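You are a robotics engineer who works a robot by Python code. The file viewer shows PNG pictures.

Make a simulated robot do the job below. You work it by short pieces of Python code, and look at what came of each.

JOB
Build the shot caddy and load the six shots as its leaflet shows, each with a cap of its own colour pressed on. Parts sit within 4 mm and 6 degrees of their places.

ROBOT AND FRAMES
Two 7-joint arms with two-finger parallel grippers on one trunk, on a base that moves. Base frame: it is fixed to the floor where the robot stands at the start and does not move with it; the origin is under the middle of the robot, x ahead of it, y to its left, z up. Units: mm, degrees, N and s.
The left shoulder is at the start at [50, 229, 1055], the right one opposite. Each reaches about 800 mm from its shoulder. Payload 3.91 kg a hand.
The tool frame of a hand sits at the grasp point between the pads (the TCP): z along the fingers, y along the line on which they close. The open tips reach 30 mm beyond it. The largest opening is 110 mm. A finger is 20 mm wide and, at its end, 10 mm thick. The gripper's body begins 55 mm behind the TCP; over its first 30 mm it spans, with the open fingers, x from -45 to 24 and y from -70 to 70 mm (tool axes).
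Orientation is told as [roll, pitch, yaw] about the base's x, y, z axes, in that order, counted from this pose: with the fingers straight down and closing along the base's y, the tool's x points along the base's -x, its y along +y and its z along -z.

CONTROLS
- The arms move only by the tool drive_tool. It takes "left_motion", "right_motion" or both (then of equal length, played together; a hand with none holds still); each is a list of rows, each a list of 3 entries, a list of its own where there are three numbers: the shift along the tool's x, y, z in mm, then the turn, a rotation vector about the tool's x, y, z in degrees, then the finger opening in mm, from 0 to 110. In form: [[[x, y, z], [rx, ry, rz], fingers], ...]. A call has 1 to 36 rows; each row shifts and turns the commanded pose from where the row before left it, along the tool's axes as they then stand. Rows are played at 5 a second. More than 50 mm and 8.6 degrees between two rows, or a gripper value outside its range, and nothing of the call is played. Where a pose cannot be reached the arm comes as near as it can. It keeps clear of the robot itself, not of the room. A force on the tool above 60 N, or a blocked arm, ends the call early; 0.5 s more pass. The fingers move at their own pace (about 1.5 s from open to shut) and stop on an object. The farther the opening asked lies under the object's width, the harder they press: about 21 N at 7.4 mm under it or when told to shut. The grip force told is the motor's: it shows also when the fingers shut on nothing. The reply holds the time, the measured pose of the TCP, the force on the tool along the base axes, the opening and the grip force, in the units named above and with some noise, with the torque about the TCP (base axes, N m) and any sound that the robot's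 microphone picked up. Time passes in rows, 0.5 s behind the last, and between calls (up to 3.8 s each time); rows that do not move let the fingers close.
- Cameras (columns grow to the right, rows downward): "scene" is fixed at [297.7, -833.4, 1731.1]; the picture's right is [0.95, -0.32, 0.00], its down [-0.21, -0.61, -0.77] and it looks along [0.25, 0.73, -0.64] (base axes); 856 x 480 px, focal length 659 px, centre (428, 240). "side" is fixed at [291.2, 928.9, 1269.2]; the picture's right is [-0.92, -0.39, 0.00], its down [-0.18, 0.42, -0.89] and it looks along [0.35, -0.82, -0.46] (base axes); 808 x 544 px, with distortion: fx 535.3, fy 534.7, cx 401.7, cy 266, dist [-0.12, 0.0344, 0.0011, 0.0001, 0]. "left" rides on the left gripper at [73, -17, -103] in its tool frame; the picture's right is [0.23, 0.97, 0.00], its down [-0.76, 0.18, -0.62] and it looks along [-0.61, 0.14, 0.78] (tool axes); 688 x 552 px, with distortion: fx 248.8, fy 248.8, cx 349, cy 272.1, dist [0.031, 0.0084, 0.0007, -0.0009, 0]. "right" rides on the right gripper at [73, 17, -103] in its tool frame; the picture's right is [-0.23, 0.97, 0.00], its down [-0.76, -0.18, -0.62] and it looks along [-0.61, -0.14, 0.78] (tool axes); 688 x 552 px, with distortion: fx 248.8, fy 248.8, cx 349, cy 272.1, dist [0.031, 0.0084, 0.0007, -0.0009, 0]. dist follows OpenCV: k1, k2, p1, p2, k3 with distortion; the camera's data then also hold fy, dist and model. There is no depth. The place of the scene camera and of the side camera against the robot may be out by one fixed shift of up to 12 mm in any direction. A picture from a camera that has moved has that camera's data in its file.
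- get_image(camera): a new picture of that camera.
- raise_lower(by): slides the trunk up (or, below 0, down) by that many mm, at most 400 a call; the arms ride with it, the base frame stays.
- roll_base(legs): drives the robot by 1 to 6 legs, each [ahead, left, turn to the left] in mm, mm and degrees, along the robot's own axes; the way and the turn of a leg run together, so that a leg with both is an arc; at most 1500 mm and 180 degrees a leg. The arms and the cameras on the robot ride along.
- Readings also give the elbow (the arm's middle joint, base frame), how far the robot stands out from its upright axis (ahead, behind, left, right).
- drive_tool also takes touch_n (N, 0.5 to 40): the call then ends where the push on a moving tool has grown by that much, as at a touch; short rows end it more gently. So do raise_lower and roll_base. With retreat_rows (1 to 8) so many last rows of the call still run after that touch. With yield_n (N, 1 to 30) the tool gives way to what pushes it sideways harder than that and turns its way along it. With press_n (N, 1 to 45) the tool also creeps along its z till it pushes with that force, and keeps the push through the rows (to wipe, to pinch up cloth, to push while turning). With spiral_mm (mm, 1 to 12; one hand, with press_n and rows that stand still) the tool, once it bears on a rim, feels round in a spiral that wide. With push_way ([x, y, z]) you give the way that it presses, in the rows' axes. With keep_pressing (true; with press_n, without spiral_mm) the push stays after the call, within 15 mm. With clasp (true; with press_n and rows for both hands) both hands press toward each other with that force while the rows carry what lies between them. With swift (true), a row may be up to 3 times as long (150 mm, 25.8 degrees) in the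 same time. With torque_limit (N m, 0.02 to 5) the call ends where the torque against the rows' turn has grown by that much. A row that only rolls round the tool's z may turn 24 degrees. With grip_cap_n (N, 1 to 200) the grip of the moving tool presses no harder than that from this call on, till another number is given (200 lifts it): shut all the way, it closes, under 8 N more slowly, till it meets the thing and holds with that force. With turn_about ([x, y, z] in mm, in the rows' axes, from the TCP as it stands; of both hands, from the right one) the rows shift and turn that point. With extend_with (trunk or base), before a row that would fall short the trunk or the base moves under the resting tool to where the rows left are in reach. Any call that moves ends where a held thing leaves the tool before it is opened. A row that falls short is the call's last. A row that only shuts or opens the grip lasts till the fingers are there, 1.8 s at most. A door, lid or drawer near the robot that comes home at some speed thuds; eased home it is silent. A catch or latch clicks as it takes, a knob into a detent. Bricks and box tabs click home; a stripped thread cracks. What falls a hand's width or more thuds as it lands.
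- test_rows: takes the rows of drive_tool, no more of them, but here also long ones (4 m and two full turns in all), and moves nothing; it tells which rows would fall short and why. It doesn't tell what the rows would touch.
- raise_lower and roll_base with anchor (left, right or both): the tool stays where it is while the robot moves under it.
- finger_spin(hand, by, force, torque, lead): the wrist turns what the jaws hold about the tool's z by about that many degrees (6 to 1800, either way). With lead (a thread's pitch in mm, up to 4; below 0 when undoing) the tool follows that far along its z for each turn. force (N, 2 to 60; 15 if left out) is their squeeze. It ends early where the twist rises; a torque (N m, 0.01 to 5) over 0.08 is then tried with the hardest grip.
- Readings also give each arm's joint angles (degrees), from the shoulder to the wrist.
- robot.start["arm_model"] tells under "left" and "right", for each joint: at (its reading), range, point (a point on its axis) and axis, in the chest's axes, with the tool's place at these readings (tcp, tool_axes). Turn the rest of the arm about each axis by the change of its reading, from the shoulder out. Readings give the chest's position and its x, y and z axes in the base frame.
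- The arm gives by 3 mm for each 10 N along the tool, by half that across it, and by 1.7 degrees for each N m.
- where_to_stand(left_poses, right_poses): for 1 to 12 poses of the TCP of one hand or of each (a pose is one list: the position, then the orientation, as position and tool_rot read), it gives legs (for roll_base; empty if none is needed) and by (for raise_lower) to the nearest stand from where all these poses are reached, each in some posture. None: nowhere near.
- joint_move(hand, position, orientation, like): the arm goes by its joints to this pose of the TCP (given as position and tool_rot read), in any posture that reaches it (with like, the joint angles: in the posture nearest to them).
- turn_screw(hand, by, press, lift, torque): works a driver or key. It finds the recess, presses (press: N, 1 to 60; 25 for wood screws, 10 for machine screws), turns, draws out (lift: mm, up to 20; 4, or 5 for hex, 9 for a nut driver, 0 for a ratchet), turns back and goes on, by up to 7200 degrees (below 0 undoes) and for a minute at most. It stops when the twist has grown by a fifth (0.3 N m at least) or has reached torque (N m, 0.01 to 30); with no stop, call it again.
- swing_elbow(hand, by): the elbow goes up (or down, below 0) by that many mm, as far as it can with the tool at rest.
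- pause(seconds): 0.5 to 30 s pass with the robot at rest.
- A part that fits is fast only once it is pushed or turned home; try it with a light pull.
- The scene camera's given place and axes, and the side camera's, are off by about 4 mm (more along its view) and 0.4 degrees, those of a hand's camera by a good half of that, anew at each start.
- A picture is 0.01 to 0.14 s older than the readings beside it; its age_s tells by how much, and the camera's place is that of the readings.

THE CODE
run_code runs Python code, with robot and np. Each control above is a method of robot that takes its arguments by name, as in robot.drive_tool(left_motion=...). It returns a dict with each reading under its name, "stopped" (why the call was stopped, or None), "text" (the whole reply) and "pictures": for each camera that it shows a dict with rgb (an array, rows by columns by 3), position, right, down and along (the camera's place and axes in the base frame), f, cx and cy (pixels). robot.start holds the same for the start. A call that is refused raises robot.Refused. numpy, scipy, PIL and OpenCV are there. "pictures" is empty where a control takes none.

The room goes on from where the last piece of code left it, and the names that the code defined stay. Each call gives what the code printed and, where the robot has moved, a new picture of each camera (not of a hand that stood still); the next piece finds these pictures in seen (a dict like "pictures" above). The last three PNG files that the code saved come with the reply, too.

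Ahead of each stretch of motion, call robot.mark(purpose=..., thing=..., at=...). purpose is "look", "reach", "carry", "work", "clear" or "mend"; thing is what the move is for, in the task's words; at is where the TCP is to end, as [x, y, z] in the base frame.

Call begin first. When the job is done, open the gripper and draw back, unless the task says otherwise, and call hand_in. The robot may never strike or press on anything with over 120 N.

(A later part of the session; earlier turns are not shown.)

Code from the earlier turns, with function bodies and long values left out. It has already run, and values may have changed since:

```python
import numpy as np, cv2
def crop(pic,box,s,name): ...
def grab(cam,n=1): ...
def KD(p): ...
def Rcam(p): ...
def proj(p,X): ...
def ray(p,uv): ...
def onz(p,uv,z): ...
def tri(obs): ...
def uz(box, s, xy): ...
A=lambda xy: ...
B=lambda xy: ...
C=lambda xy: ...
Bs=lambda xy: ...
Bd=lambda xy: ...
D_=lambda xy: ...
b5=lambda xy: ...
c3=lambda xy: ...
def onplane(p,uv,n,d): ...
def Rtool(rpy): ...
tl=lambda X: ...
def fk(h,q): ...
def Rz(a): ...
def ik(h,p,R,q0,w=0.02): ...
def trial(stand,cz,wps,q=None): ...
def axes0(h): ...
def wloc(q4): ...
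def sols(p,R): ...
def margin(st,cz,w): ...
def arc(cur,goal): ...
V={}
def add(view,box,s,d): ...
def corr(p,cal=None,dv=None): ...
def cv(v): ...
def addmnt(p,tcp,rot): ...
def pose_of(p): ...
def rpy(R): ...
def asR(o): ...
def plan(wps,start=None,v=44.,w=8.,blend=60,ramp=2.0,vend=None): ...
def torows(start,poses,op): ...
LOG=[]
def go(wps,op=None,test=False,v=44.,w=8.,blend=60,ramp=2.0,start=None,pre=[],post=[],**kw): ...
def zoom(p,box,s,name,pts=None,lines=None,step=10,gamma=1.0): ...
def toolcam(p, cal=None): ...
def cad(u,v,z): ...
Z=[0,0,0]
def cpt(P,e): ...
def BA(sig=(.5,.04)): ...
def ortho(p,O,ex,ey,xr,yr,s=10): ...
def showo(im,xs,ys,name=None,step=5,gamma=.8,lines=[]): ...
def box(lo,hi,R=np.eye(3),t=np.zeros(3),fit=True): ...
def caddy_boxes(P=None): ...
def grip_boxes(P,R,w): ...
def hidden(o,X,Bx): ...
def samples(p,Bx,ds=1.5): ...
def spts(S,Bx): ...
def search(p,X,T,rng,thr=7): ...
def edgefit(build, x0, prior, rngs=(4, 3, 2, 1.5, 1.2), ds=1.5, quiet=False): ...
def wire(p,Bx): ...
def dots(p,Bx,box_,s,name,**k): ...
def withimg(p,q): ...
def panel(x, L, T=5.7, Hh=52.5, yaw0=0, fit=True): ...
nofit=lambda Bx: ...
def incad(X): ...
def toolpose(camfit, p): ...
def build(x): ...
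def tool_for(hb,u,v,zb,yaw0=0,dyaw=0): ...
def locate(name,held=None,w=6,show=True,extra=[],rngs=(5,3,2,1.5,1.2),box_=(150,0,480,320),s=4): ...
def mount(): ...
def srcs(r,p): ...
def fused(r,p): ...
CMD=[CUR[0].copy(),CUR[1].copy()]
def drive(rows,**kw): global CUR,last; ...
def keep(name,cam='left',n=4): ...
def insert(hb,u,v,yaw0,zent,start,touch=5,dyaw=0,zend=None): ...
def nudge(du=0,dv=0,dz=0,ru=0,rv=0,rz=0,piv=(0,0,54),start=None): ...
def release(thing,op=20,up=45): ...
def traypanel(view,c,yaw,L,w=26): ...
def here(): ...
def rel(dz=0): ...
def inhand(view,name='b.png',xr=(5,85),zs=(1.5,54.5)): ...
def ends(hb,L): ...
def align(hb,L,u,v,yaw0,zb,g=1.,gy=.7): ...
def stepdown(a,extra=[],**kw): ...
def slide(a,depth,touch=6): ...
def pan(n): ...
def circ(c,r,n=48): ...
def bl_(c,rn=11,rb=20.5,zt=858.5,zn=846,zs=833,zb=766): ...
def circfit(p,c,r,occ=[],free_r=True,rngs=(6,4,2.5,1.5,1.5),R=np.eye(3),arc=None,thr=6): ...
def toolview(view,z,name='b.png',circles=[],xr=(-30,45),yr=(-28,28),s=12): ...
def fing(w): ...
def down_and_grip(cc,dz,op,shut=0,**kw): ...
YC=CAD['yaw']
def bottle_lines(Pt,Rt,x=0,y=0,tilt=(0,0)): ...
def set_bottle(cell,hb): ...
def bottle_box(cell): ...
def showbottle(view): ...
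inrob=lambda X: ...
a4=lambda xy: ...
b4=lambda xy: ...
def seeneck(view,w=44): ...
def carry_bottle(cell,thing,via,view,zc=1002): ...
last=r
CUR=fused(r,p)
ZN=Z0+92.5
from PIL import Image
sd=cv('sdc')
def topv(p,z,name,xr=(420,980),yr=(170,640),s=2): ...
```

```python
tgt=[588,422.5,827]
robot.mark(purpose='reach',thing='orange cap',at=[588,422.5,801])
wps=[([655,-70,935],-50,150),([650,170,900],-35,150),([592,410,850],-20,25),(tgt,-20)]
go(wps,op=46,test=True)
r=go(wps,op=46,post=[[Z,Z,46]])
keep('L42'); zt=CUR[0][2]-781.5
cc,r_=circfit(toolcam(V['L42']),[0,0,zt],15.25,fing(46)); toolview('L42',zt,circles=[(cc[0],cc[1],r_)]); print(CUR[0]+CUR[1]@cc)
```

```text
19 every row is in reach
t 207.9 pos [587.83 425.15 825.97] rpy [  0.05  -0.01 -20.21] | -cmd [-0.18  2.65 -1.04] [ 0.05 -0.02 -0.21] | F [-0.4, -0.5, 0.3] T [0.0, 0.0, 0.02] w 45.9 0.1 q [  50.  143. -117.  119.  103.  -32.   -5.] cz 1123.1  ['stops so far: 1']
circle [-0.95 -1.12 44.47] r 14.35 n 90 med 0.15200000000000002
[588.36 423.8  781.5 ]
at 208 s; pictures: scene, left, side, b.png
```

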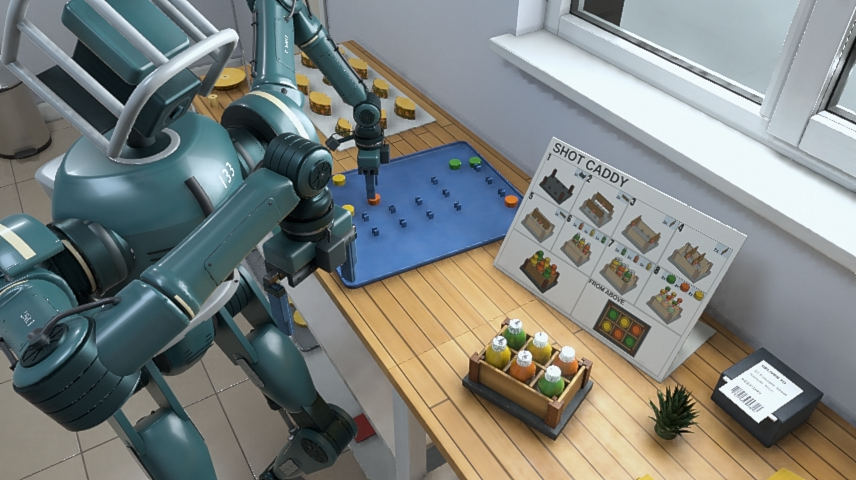

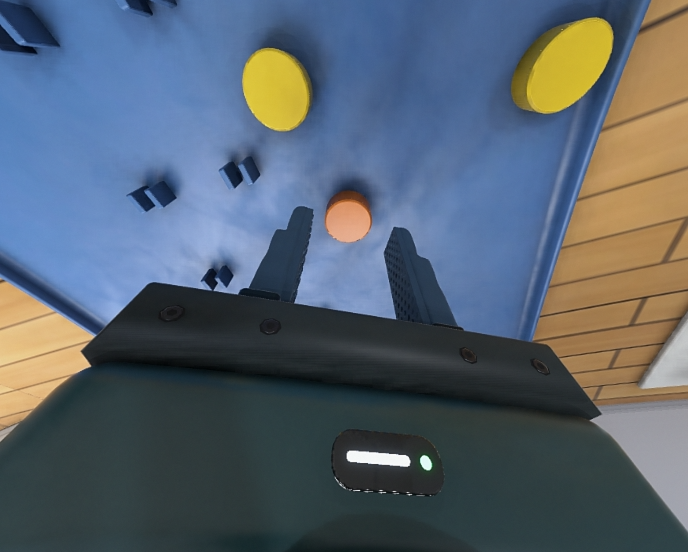

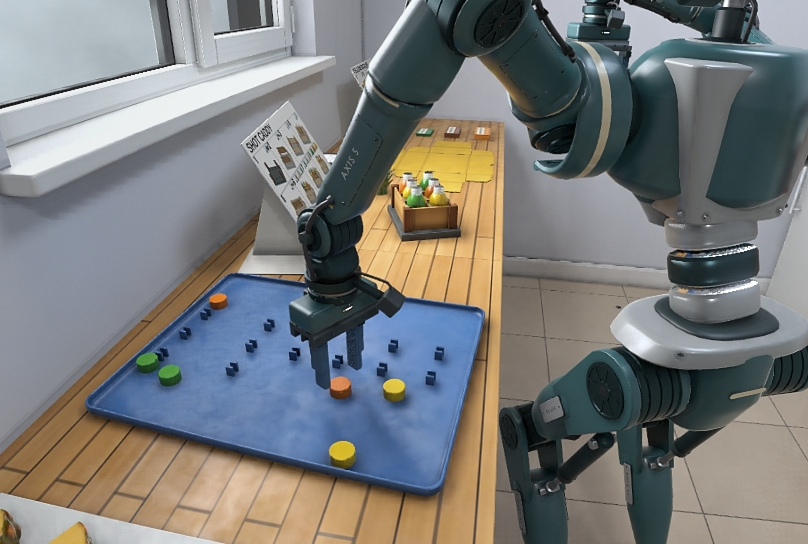

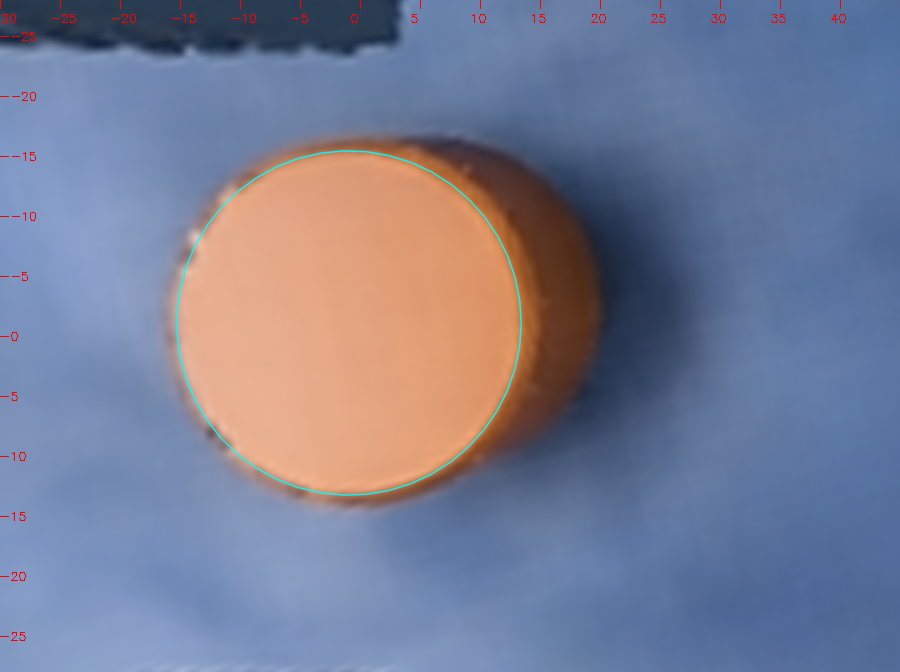

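```python
keep('sc5','scene',10)
r=down_and_grip(cc,25,46)
keep('L43'); zt=CUR[0][2]-781.5
ch,r_=circfit(toolcam(V['L43']),[0,0,zt],14.35,fing(30.5)); toolview('L43',zt,circles=[(ch[0],ch[1],r_)])
zoom(V['L43'],(280,160,420,290),7,'a.png')
```

```text
t 209.6 pos [588.84 423.36 801.51] rpy [ -0.01   0.06 -20.2 ] | -cmd [ 0.32  2.24 -0.49] [-0.01  0.06 -0.2 ] | F [0.4, -0.2, -0.5] T [-0.02, -0.01, 0.03] w 30.0 20.0 q [  48.  137. -120.  117.  103.  -25.   -3.] cz 1122.5  ['stops so far: 1']
circle [ 0.17  0.19 20.01] r 14.37 n 89 med 0.11200000000000002
at 210 s; pictures: scene, left, side, b.png, a.png
```

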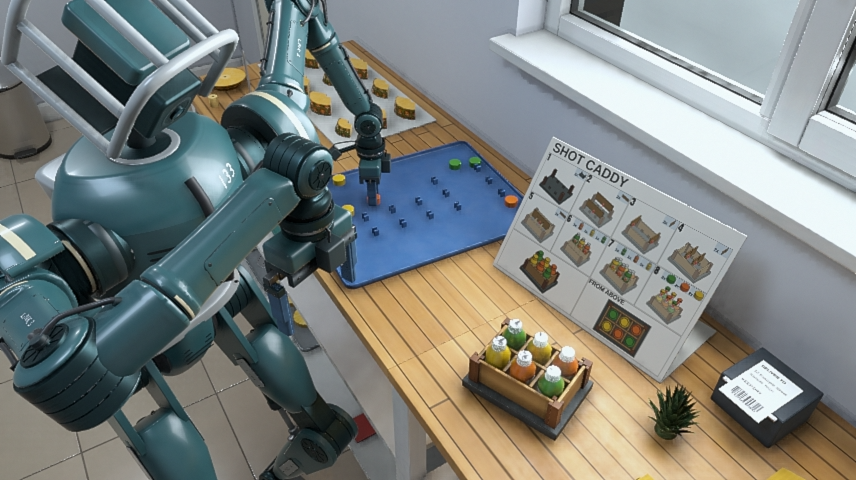

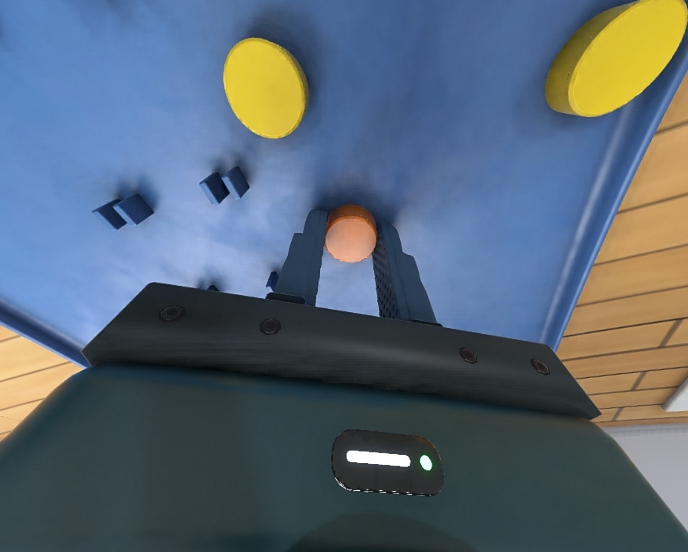

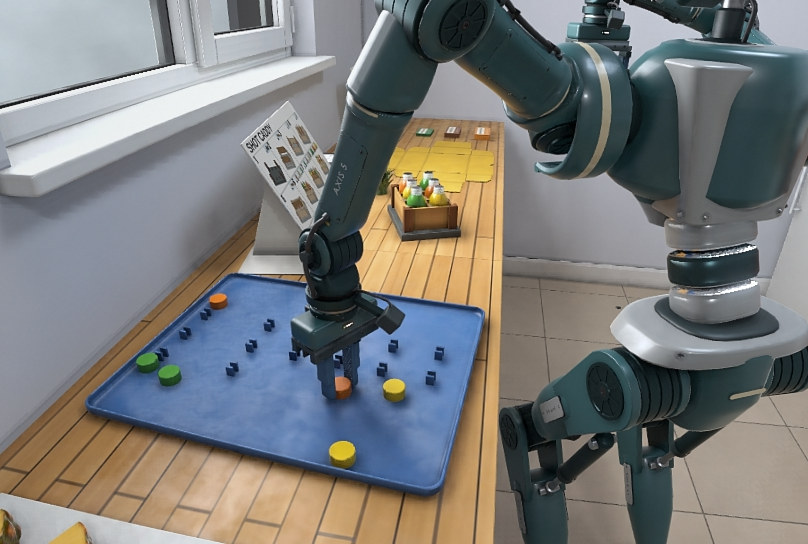

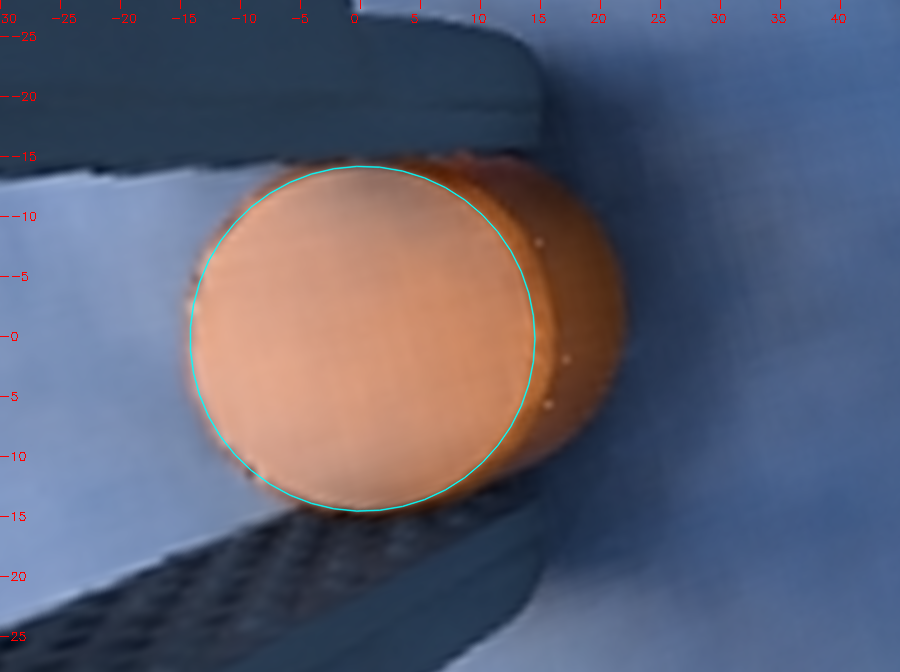

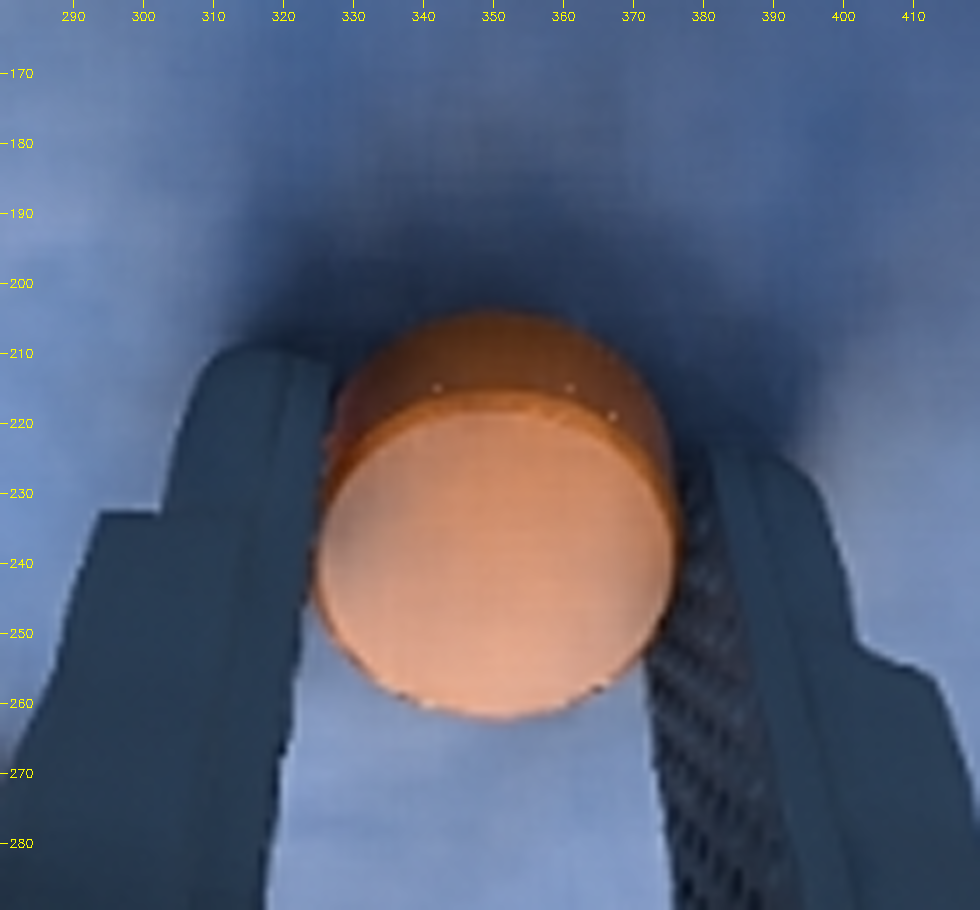

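```python
ZC=zt
tg=cad(0.4,-26.0,0); tg[2]=946; tg-= [1,0,0]
robot.mark(purpose='carry',thing='orange cap',at=[tg[0],tg[1],893])
wps=[(rel(32)+[2,-4,0],None,20),([650,170,915],-35,150),([665,-90,962],-54,120),(tg,YC)]
r=go(wps,op=0,post=[[Z,Z,0]]*2)
c,Pt,Rt=locate('L44',held=([-15.5,-15.5,19.5],[15.5,15.5,36]),w=30)
ch,r_=circfit(toolcam(V['L44']),[0,0,ZC],14.35,fing(30.5))
print(incad(CUR[0]),incad(CMD[0]))
toolview('L44',Pt[2]-ZN,xr=(-30,70),yr=(-35,70),s=9)
```

```text
t 214.0 pos [ 681.91 -208.74  945.97] rpy [  0.11  -0.09 -55.9 ] | -cmd [-0.23  0.48 -0.02] [ 0.11 -0.09  0.22] | F [1.3, 0.0, -0.4] T [0.0, 0.05, -0.01] w 30.0 21.0 q [  75.   40.  -64.   80.   75. -103.   34.] cz 1126.2  ['stops so far: 1']
edges [394] med px 0.252 x [-1.02  0.14  1.47 -0.01 -0.5  -0.33]
tool in caddy [  0.27 -26.41 944.91] [0.69 0.05 0.27]
circle [ 0.6   0.86 20.01] r 15.09 n 79 med 0.34
[[ -0.69 -26.76 945.97]] [[ -0.16 -26.83 945.99]]
at 214 s; pictures: scene, left, side, a.png, b.png
```

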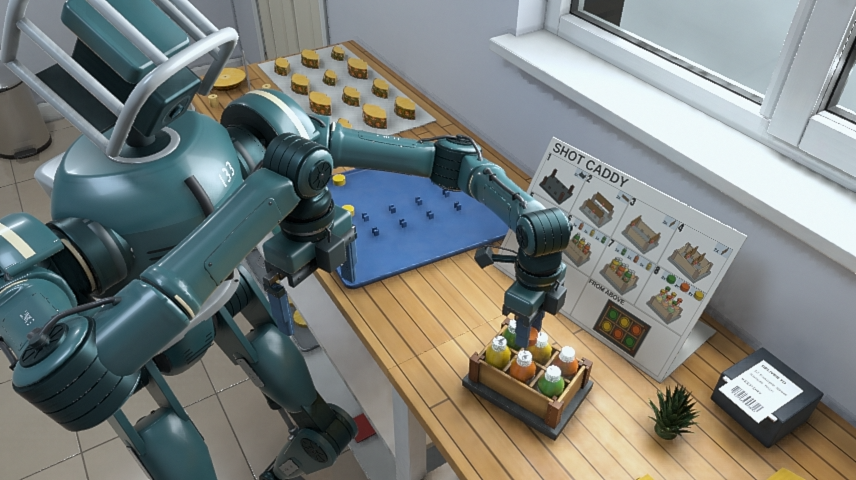

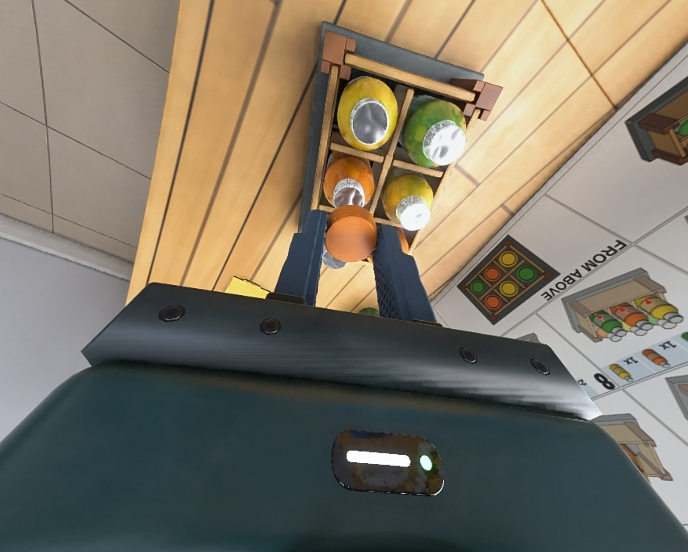

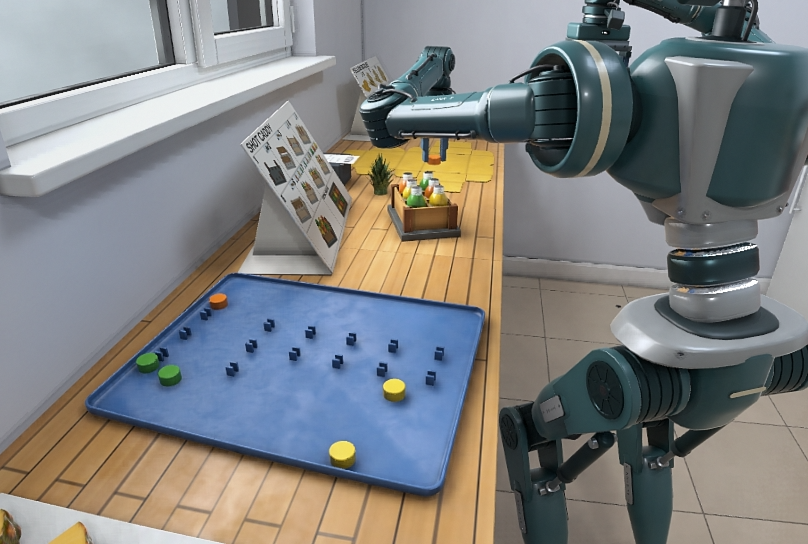

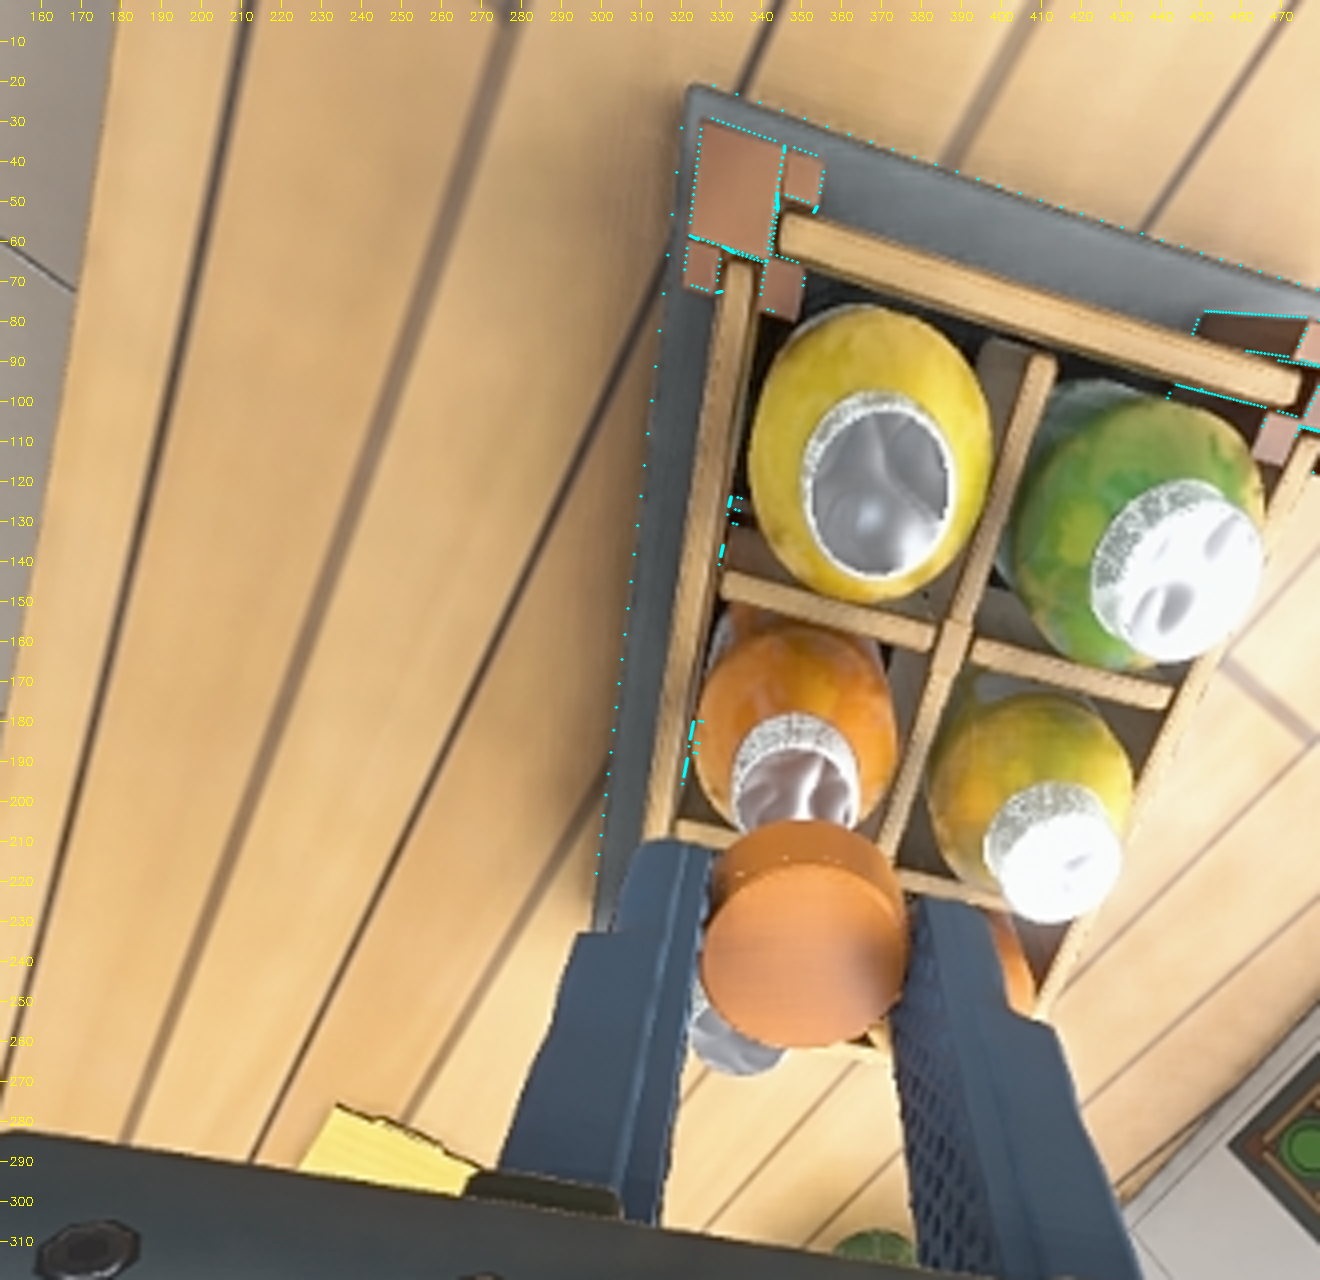

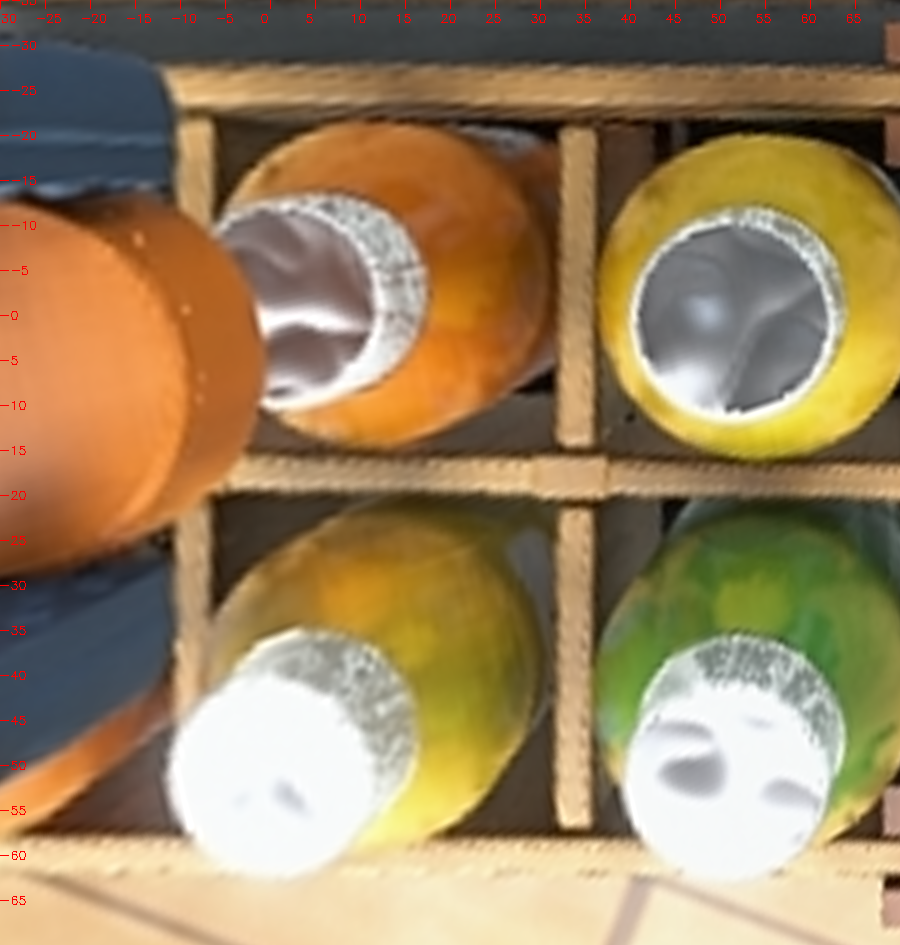

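```python
tc=toolcam(V['L44']); zt=Pt[2]-ZN; print(zt)
capb=[box([-15.3,-15.3,19.5],[15.3,15.3,35.6],fit=False)]
a1=circfit(tc,[51.5,0.2,zt],10.5,[],rngs=(1.5,1.2,1))
a2=circfit(tc,[0.8,-1.5,zt],a1[1],[],free_r=False,arc=(-115,85),rngs=(2,1.5,1))
a3=circfit(tc,[0.8,-1.5,zt+13.5],12.0,[],arc=(-90,60),rngs=(2,1.5,1))
a4=circfit(tc,[0.3,51,zt],11.4,[],arc=(20,250),rngs=(2,1.5,1))
a5=circfit(tc,[51,51.5,zt],11.4,[],arc=(-20,200),rngs=(2,1.5,1))
a6=circfit(tc,[51.5,0.2,zt],11.4,[],arc=(60,240),rngs=(1.5,1.2,1))
toolview('L44',zt,xr=(-20,70),yr=(-22,70),s=12,circles=[(a[0][0],a[0][1],a[1]) for a in (a1,a2,a4,a5,a6)])
for a in (a1,a2,a3,a4,a5): print(incad(Pt+Rt@a[0]), incad(CUR[0]+CUR[1]@a[0]))
ch,r_=circfit(tc,[0,0,ZC],15.2,fing(30.5),rngs=(1.5,1))
toolview('L44',ZC,'a.png',circles=[(0.17,0.19,14.37),(0.17,0.19,15.25)])
```

```text
74.38864860348042
circle [51.34  0.41 74.39] r 10.41 n 83 med 0.124
circle [ 1.04 -1.3  74.39] r 10.41 n 60 med 0.12
circle [ 1.45 -1.36 87.89] r 11.65 n 60 med 0.052000000000000005
circle [ 0.12 51.2  74.39] r 11.41 n 60 med 0.13999999999999999
circle [50.63 51.47 74.39] r 11.41 n 53 med 0.128
circle [51.35  0.48 74.39] r 11.57 n 60 med 0.048
[[-51.15 -25.35 870.58]] [[-51.91 -26.4  871.5 ]]
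[[ -0.84 -26.82 870.51]] [[ -1.6  -27.92 871.58]]
[[ -1.26 -26.72 857.02]] [[ -1.99 -27.95 858.08]]
[[ -0.17  25.67 871.15]] [[ -0.88  24.58 871.68]]
[[-50.68  25.71 871.2 ]] [[-51.39  24.66 871.6 ]]
circle [ 0.82 -0.12 20.01] r 15.14 n 65 med 0.188
at 214 s; pictures: b.png, a.png
```

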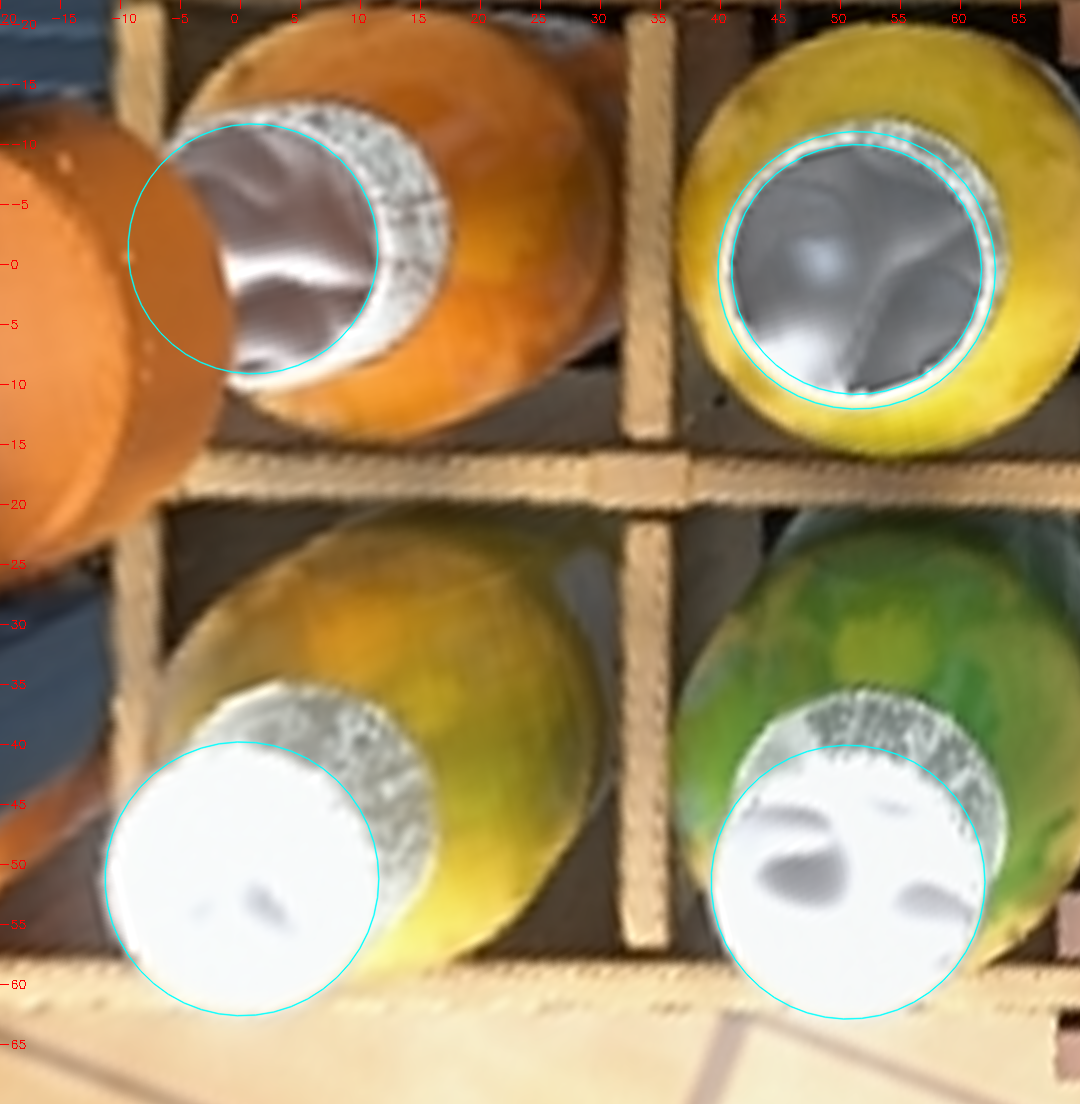

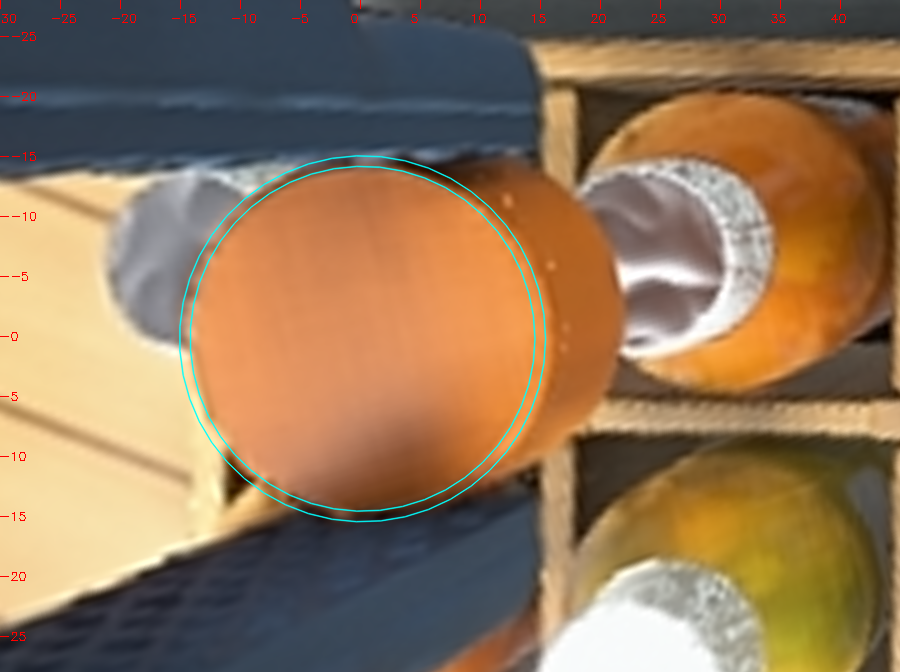

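```python
def lower(d,gap,depth=15,touch=4):
    n=int(np.ceil((gap-4)/5)); rows=[[[d[0]/4*(i<4),d[1]/4*(i<4),(gap-4)/n],Z,0] for i in range(n)]
    m=int(np.ceil((depth+4)/2.5)); rows+=[[[0,0,(depth+4)/m],Z,0] for i in range(m)]
    rows=[[[float(a) for a in p],q,o] for p,q,o in rows]
    return drive(rows,touch_n=touch)
r=lower([0.9,-1.5],38.9)
print(r['text'])
keep('L45'); zoom(V['L45'],(280,140,420,280),7,'a.png')
```

```text
t 217.7 pos [ 680.59 -209.12  894.83] rpy [  0.    -0.04 -55.88] | -cmd [0.2  0.18 0.  ] [ 0.   -0.04  0.24] | F [0.7, -0.1, 0.5] T [-0.01, -0.01, -0.02] w 30.0 20.7 q [ 70.  40. -65.  79.  72. -98.  34.] cz 1126.1 STOP stopped in row 15 (left hand): the force on the tool changed by as muc ['heard: snap', 'stops so far: 1']
t: 217.7
left_position: [679.4, -209.1, 893.4]
left_tool_rot: [0.0, -0.1, -55.9]
left_contact_force: [0.7, -0.1, 0.5]
left_torque: [-0.01, -0.01, -0.02]
left_gripper_width: 30.0
left_finger_force: 20.7
left_joint angles: [69.8, 39.5, -65.3, 79.1, 72.5, -98.0, 33.7]
left_elbow: [657.5, 91.4, 1047.4]
right_position: [358.3, -204.4, 1121.5]
right_tool_rot: [0.0, 0.0, -54.6]
right_contact_force: [0.2, -0.7, -0.4]
right_torque: [-0.01, 0.0, -0.01]
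right_gripper_width: 110.0
right_finger_force: 0.2
right_joint angles: [109.2, 15.0, -76.1, 100.3, -67.7, 104.3, -89.6]
right_elbow: [112.6, -357.3, 1229.7]
left joints allow a turn about the tool's z of: [200.0, -150.0]
trunk travel left (down, up): [-346.0, 157.0]
robot x, y, heading: [155.2, 84.0, -54.7]
stands out: [591.0, 295.0, 484.0, 347.0]
chest position: [153.9, 85.5, 1126.1]
chest axes: [[0.5807, -0.8141, 0.0001], [0.8141, 0.5807, 0.0], [0.0, 0.0, 1.0]]
heard: snap
stops so far: 1
stopped in row 15 (left hand): the force on the tool changed by as much as was asked; the commanded pose now lies on the row's line, as far along as the tool got
at 218 s; pictures: scene, left, side, a.png
```

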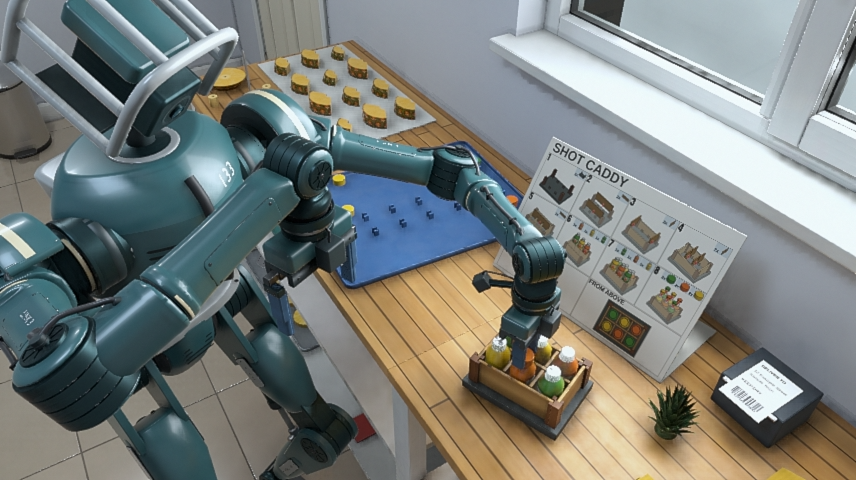

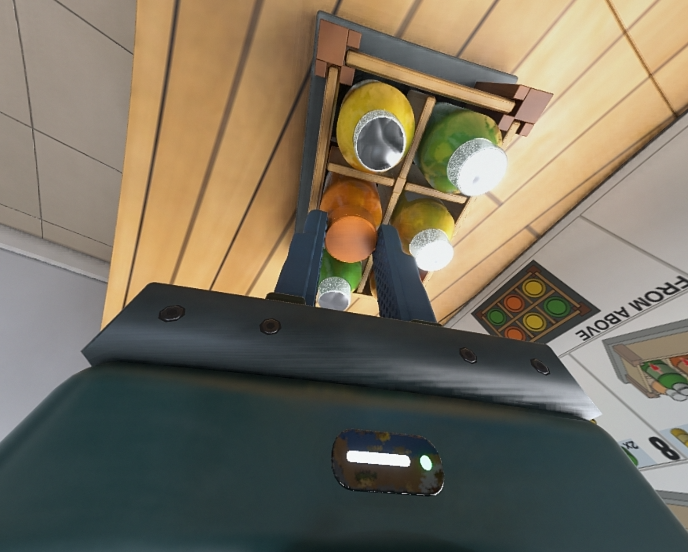

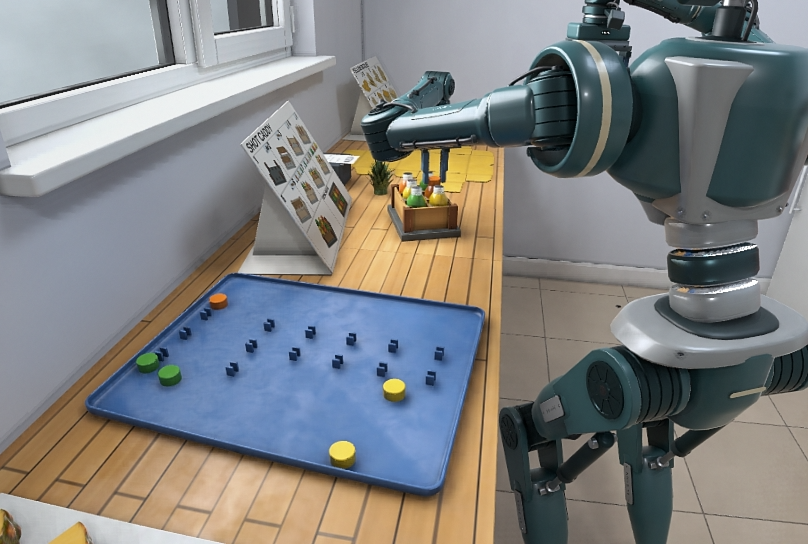

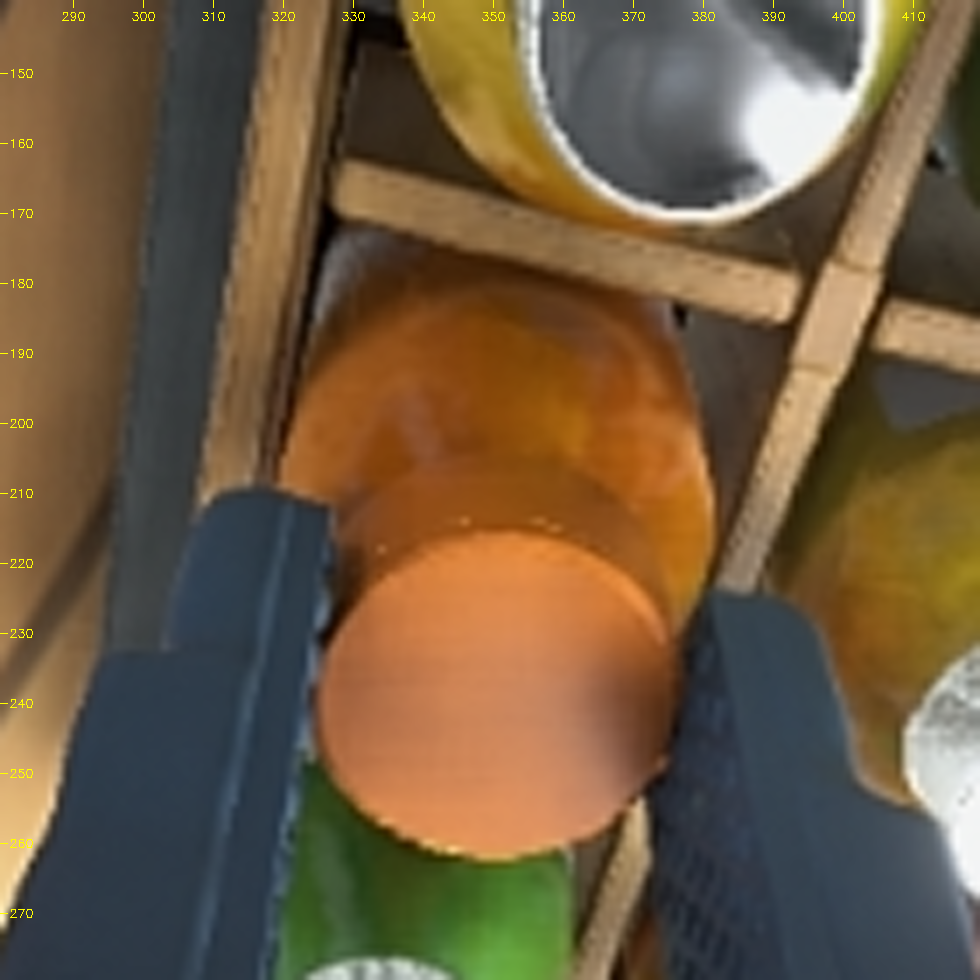

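```python
robot.mark(purpose='work',thing='orange cap',at=list(rel(-1)))
r=drive([[Z,Z,0]]*5,press_n=15)
print(r['text'].split('stops so far')[0][-300:], r['text'].split('stops so far')[1])
keep('L46'); 
def cmp(a,b,box_=(290,150,410,280),s=5,name='a.png'):
    Image.fromarray(np.hstack([zoom(V[a],box_,s,None),zoom(V[b],box_,s,None)])).save(name)
cmp('L45','L46')
```

```text
t 218.9 pos [ 681.67 -209.42  894.62] rpy [  0.    -0.39 -55.77] | -cmd [ 1.28 -0.11  0.  ] [ 0.   -0.39  0.35] | F [-0.1, 2.1, 15.6] T [0.12, -0.02, -0.01] w 30.0 21.2 q [ 70.  40. -65.  79.  72. -98.  34.] cz 1125.8  ['stops so far: 1']
turn about the tool's z of: [200.0, -150.0]
trunk travel left (down, up): [-346.0, 157.0]
robot x, y, heading: [155.2, 84.0, -54.7]
stands out: [590.0, 295.0, 484.0, 348.0]
chest position: [154.3, 84.6, 1125.8]
chest axes: [[0.5808, -0.8141, 0.0016], [0.8141, 0.5808, 0.0006], [-0.0014, 0.001, 1.0]]
 : 1
at 219 s; pictures: scene, side, a.png
```

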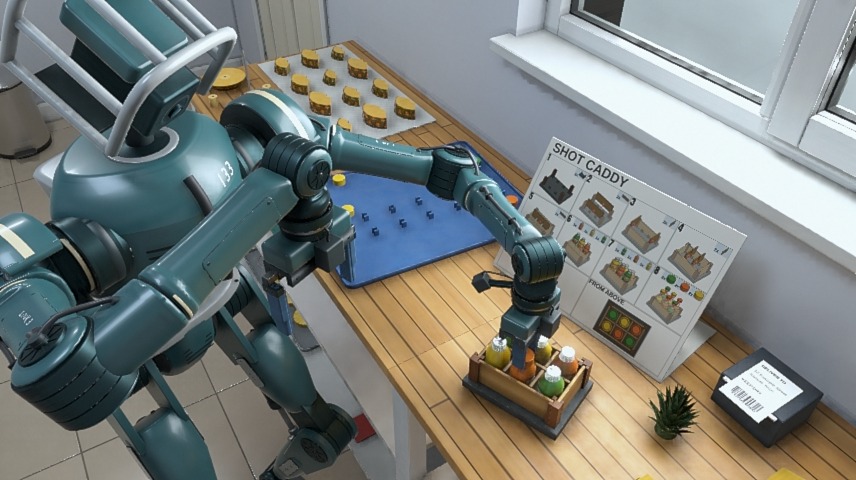

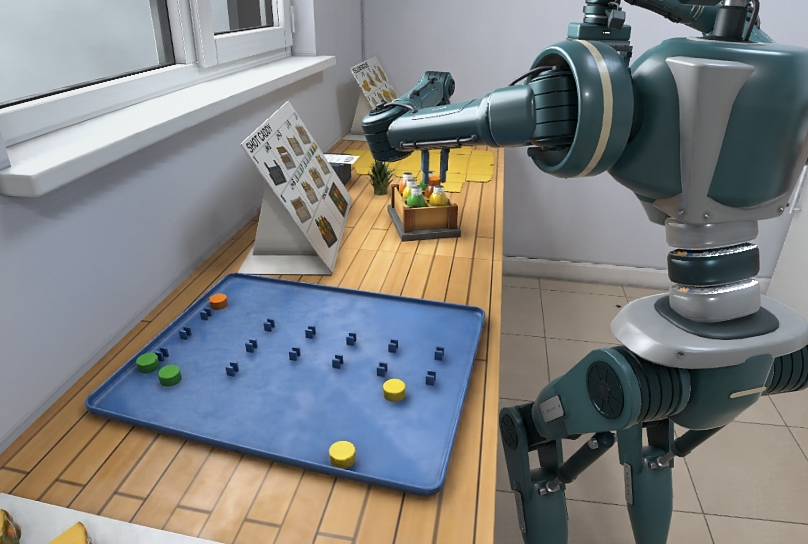

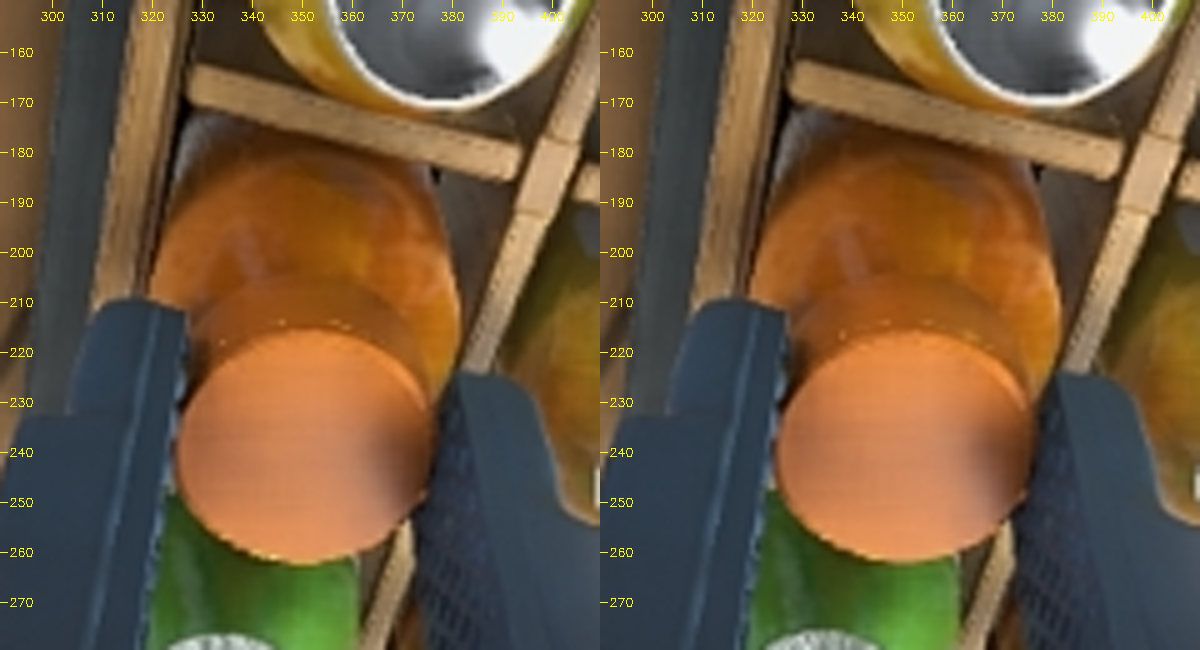

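```python
robot.mark(purpose='work',thing='orange cap',at=list(rel(6)))
r=drive([[[0,0,-3],Z,0],[[0,0,-4],Z,0],[Z,Z,0],[Z,Z,0],[Z,Z,0]])
print([l for l in r['text'].split('\n') if 'force' in l])
keep('L47'); cmp('L46','L47')
```

```text
t 220.0 pos [ 681.37 -209.43  894.8 ] rpy [ -0.03  -0.27 -55.81] | -cmd [ 0.97 -0.12 -6.82] [-0.03 -0.27  0.31] | F [0.2, 0.1, 1.6] T [-0.04, -0.06, 0.0] w 30.0 20.8 q [ 70.  40. -65.  79.  72. -98.  34.] cz 1125.4  ['stops so far: 1']
['left_contact_force: [0.2, 0.1, 1.6]', 'left_mean force: [0.09, -0.49, 2.24]', 'left_finger_force: 20.8', 'right_contact_force: [0.9, -0.8, 0.0]', 'right_mean force: [-0.24, -0.26, -0.02]', 'right_finger_force: 0.0']
at 220 s; pictures: scene, side, a.png
```

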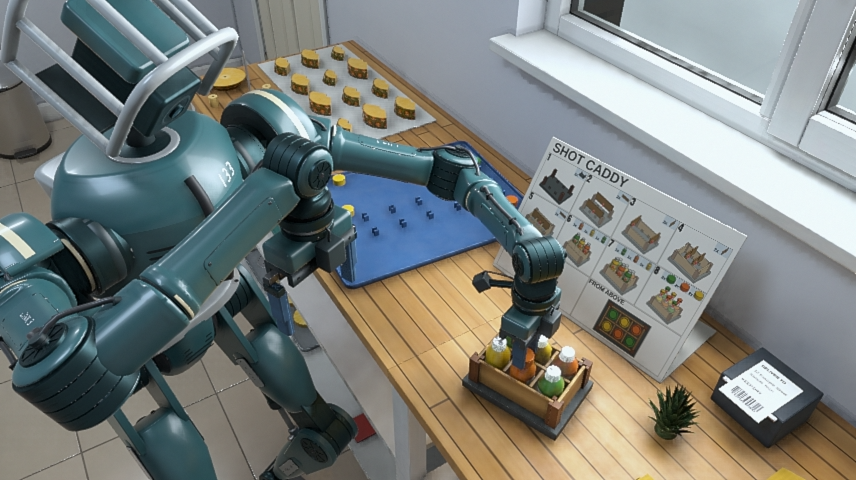

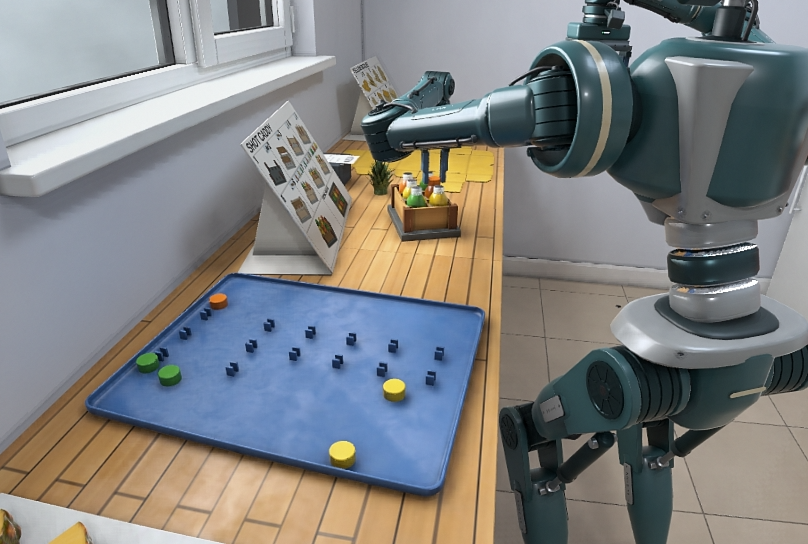

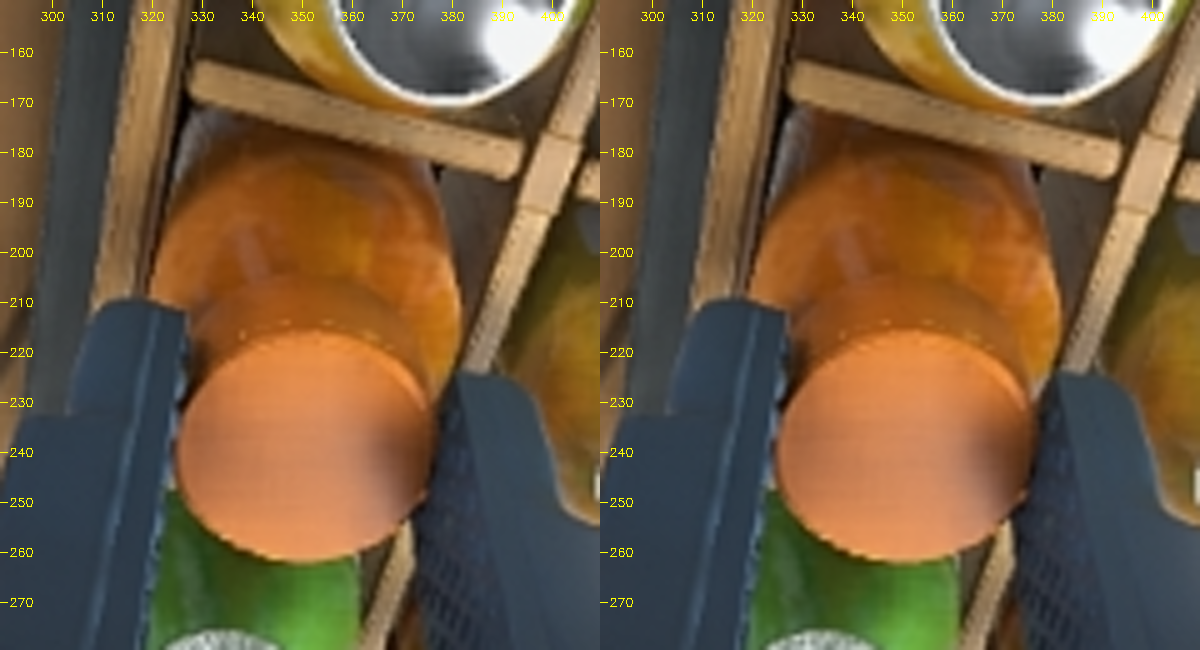

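```python
CMD[0][2]=893.9
r=drive([[[0,0,-3],Z,0],[[0,0,-4],Z,0],[Z,Z,0],[Z,Z,0],[Z,Z,0]])
print([l for l in r['text'].split('\n') if 'force' in l])
keep('L48'); cmp('L47','L48')
```

```text
t 221.1 pos [ 681.54 -208.6   899.68] rpy [  0.04  -0.04 -55.81] | -cmd [ 1.15  0.71 -1.22] [ 0.04 -0.04  0.31] | F [-0.2, -0.7, -0.6] T [0.03, -0.02, -0.04] w 30.0 21.2 q [ 70.  40. -65.  79.  73. -99.  34.] cz 1125.5  ['stops so far: 1']
['left_contact_force: [-0.2, -0.7, -0.6]', 'left_mean force: [-0.06, -0.05, -0.83]', 'left_finger_force: 21.2', 'right_contact_force: [-0.8, -0.2, -0.3]', 'right_mean force: [0.25, -0.29, 0.33]', 'right_finger_force: 0.1']
at 221 s; pictures: scene, left, side, a.png
```

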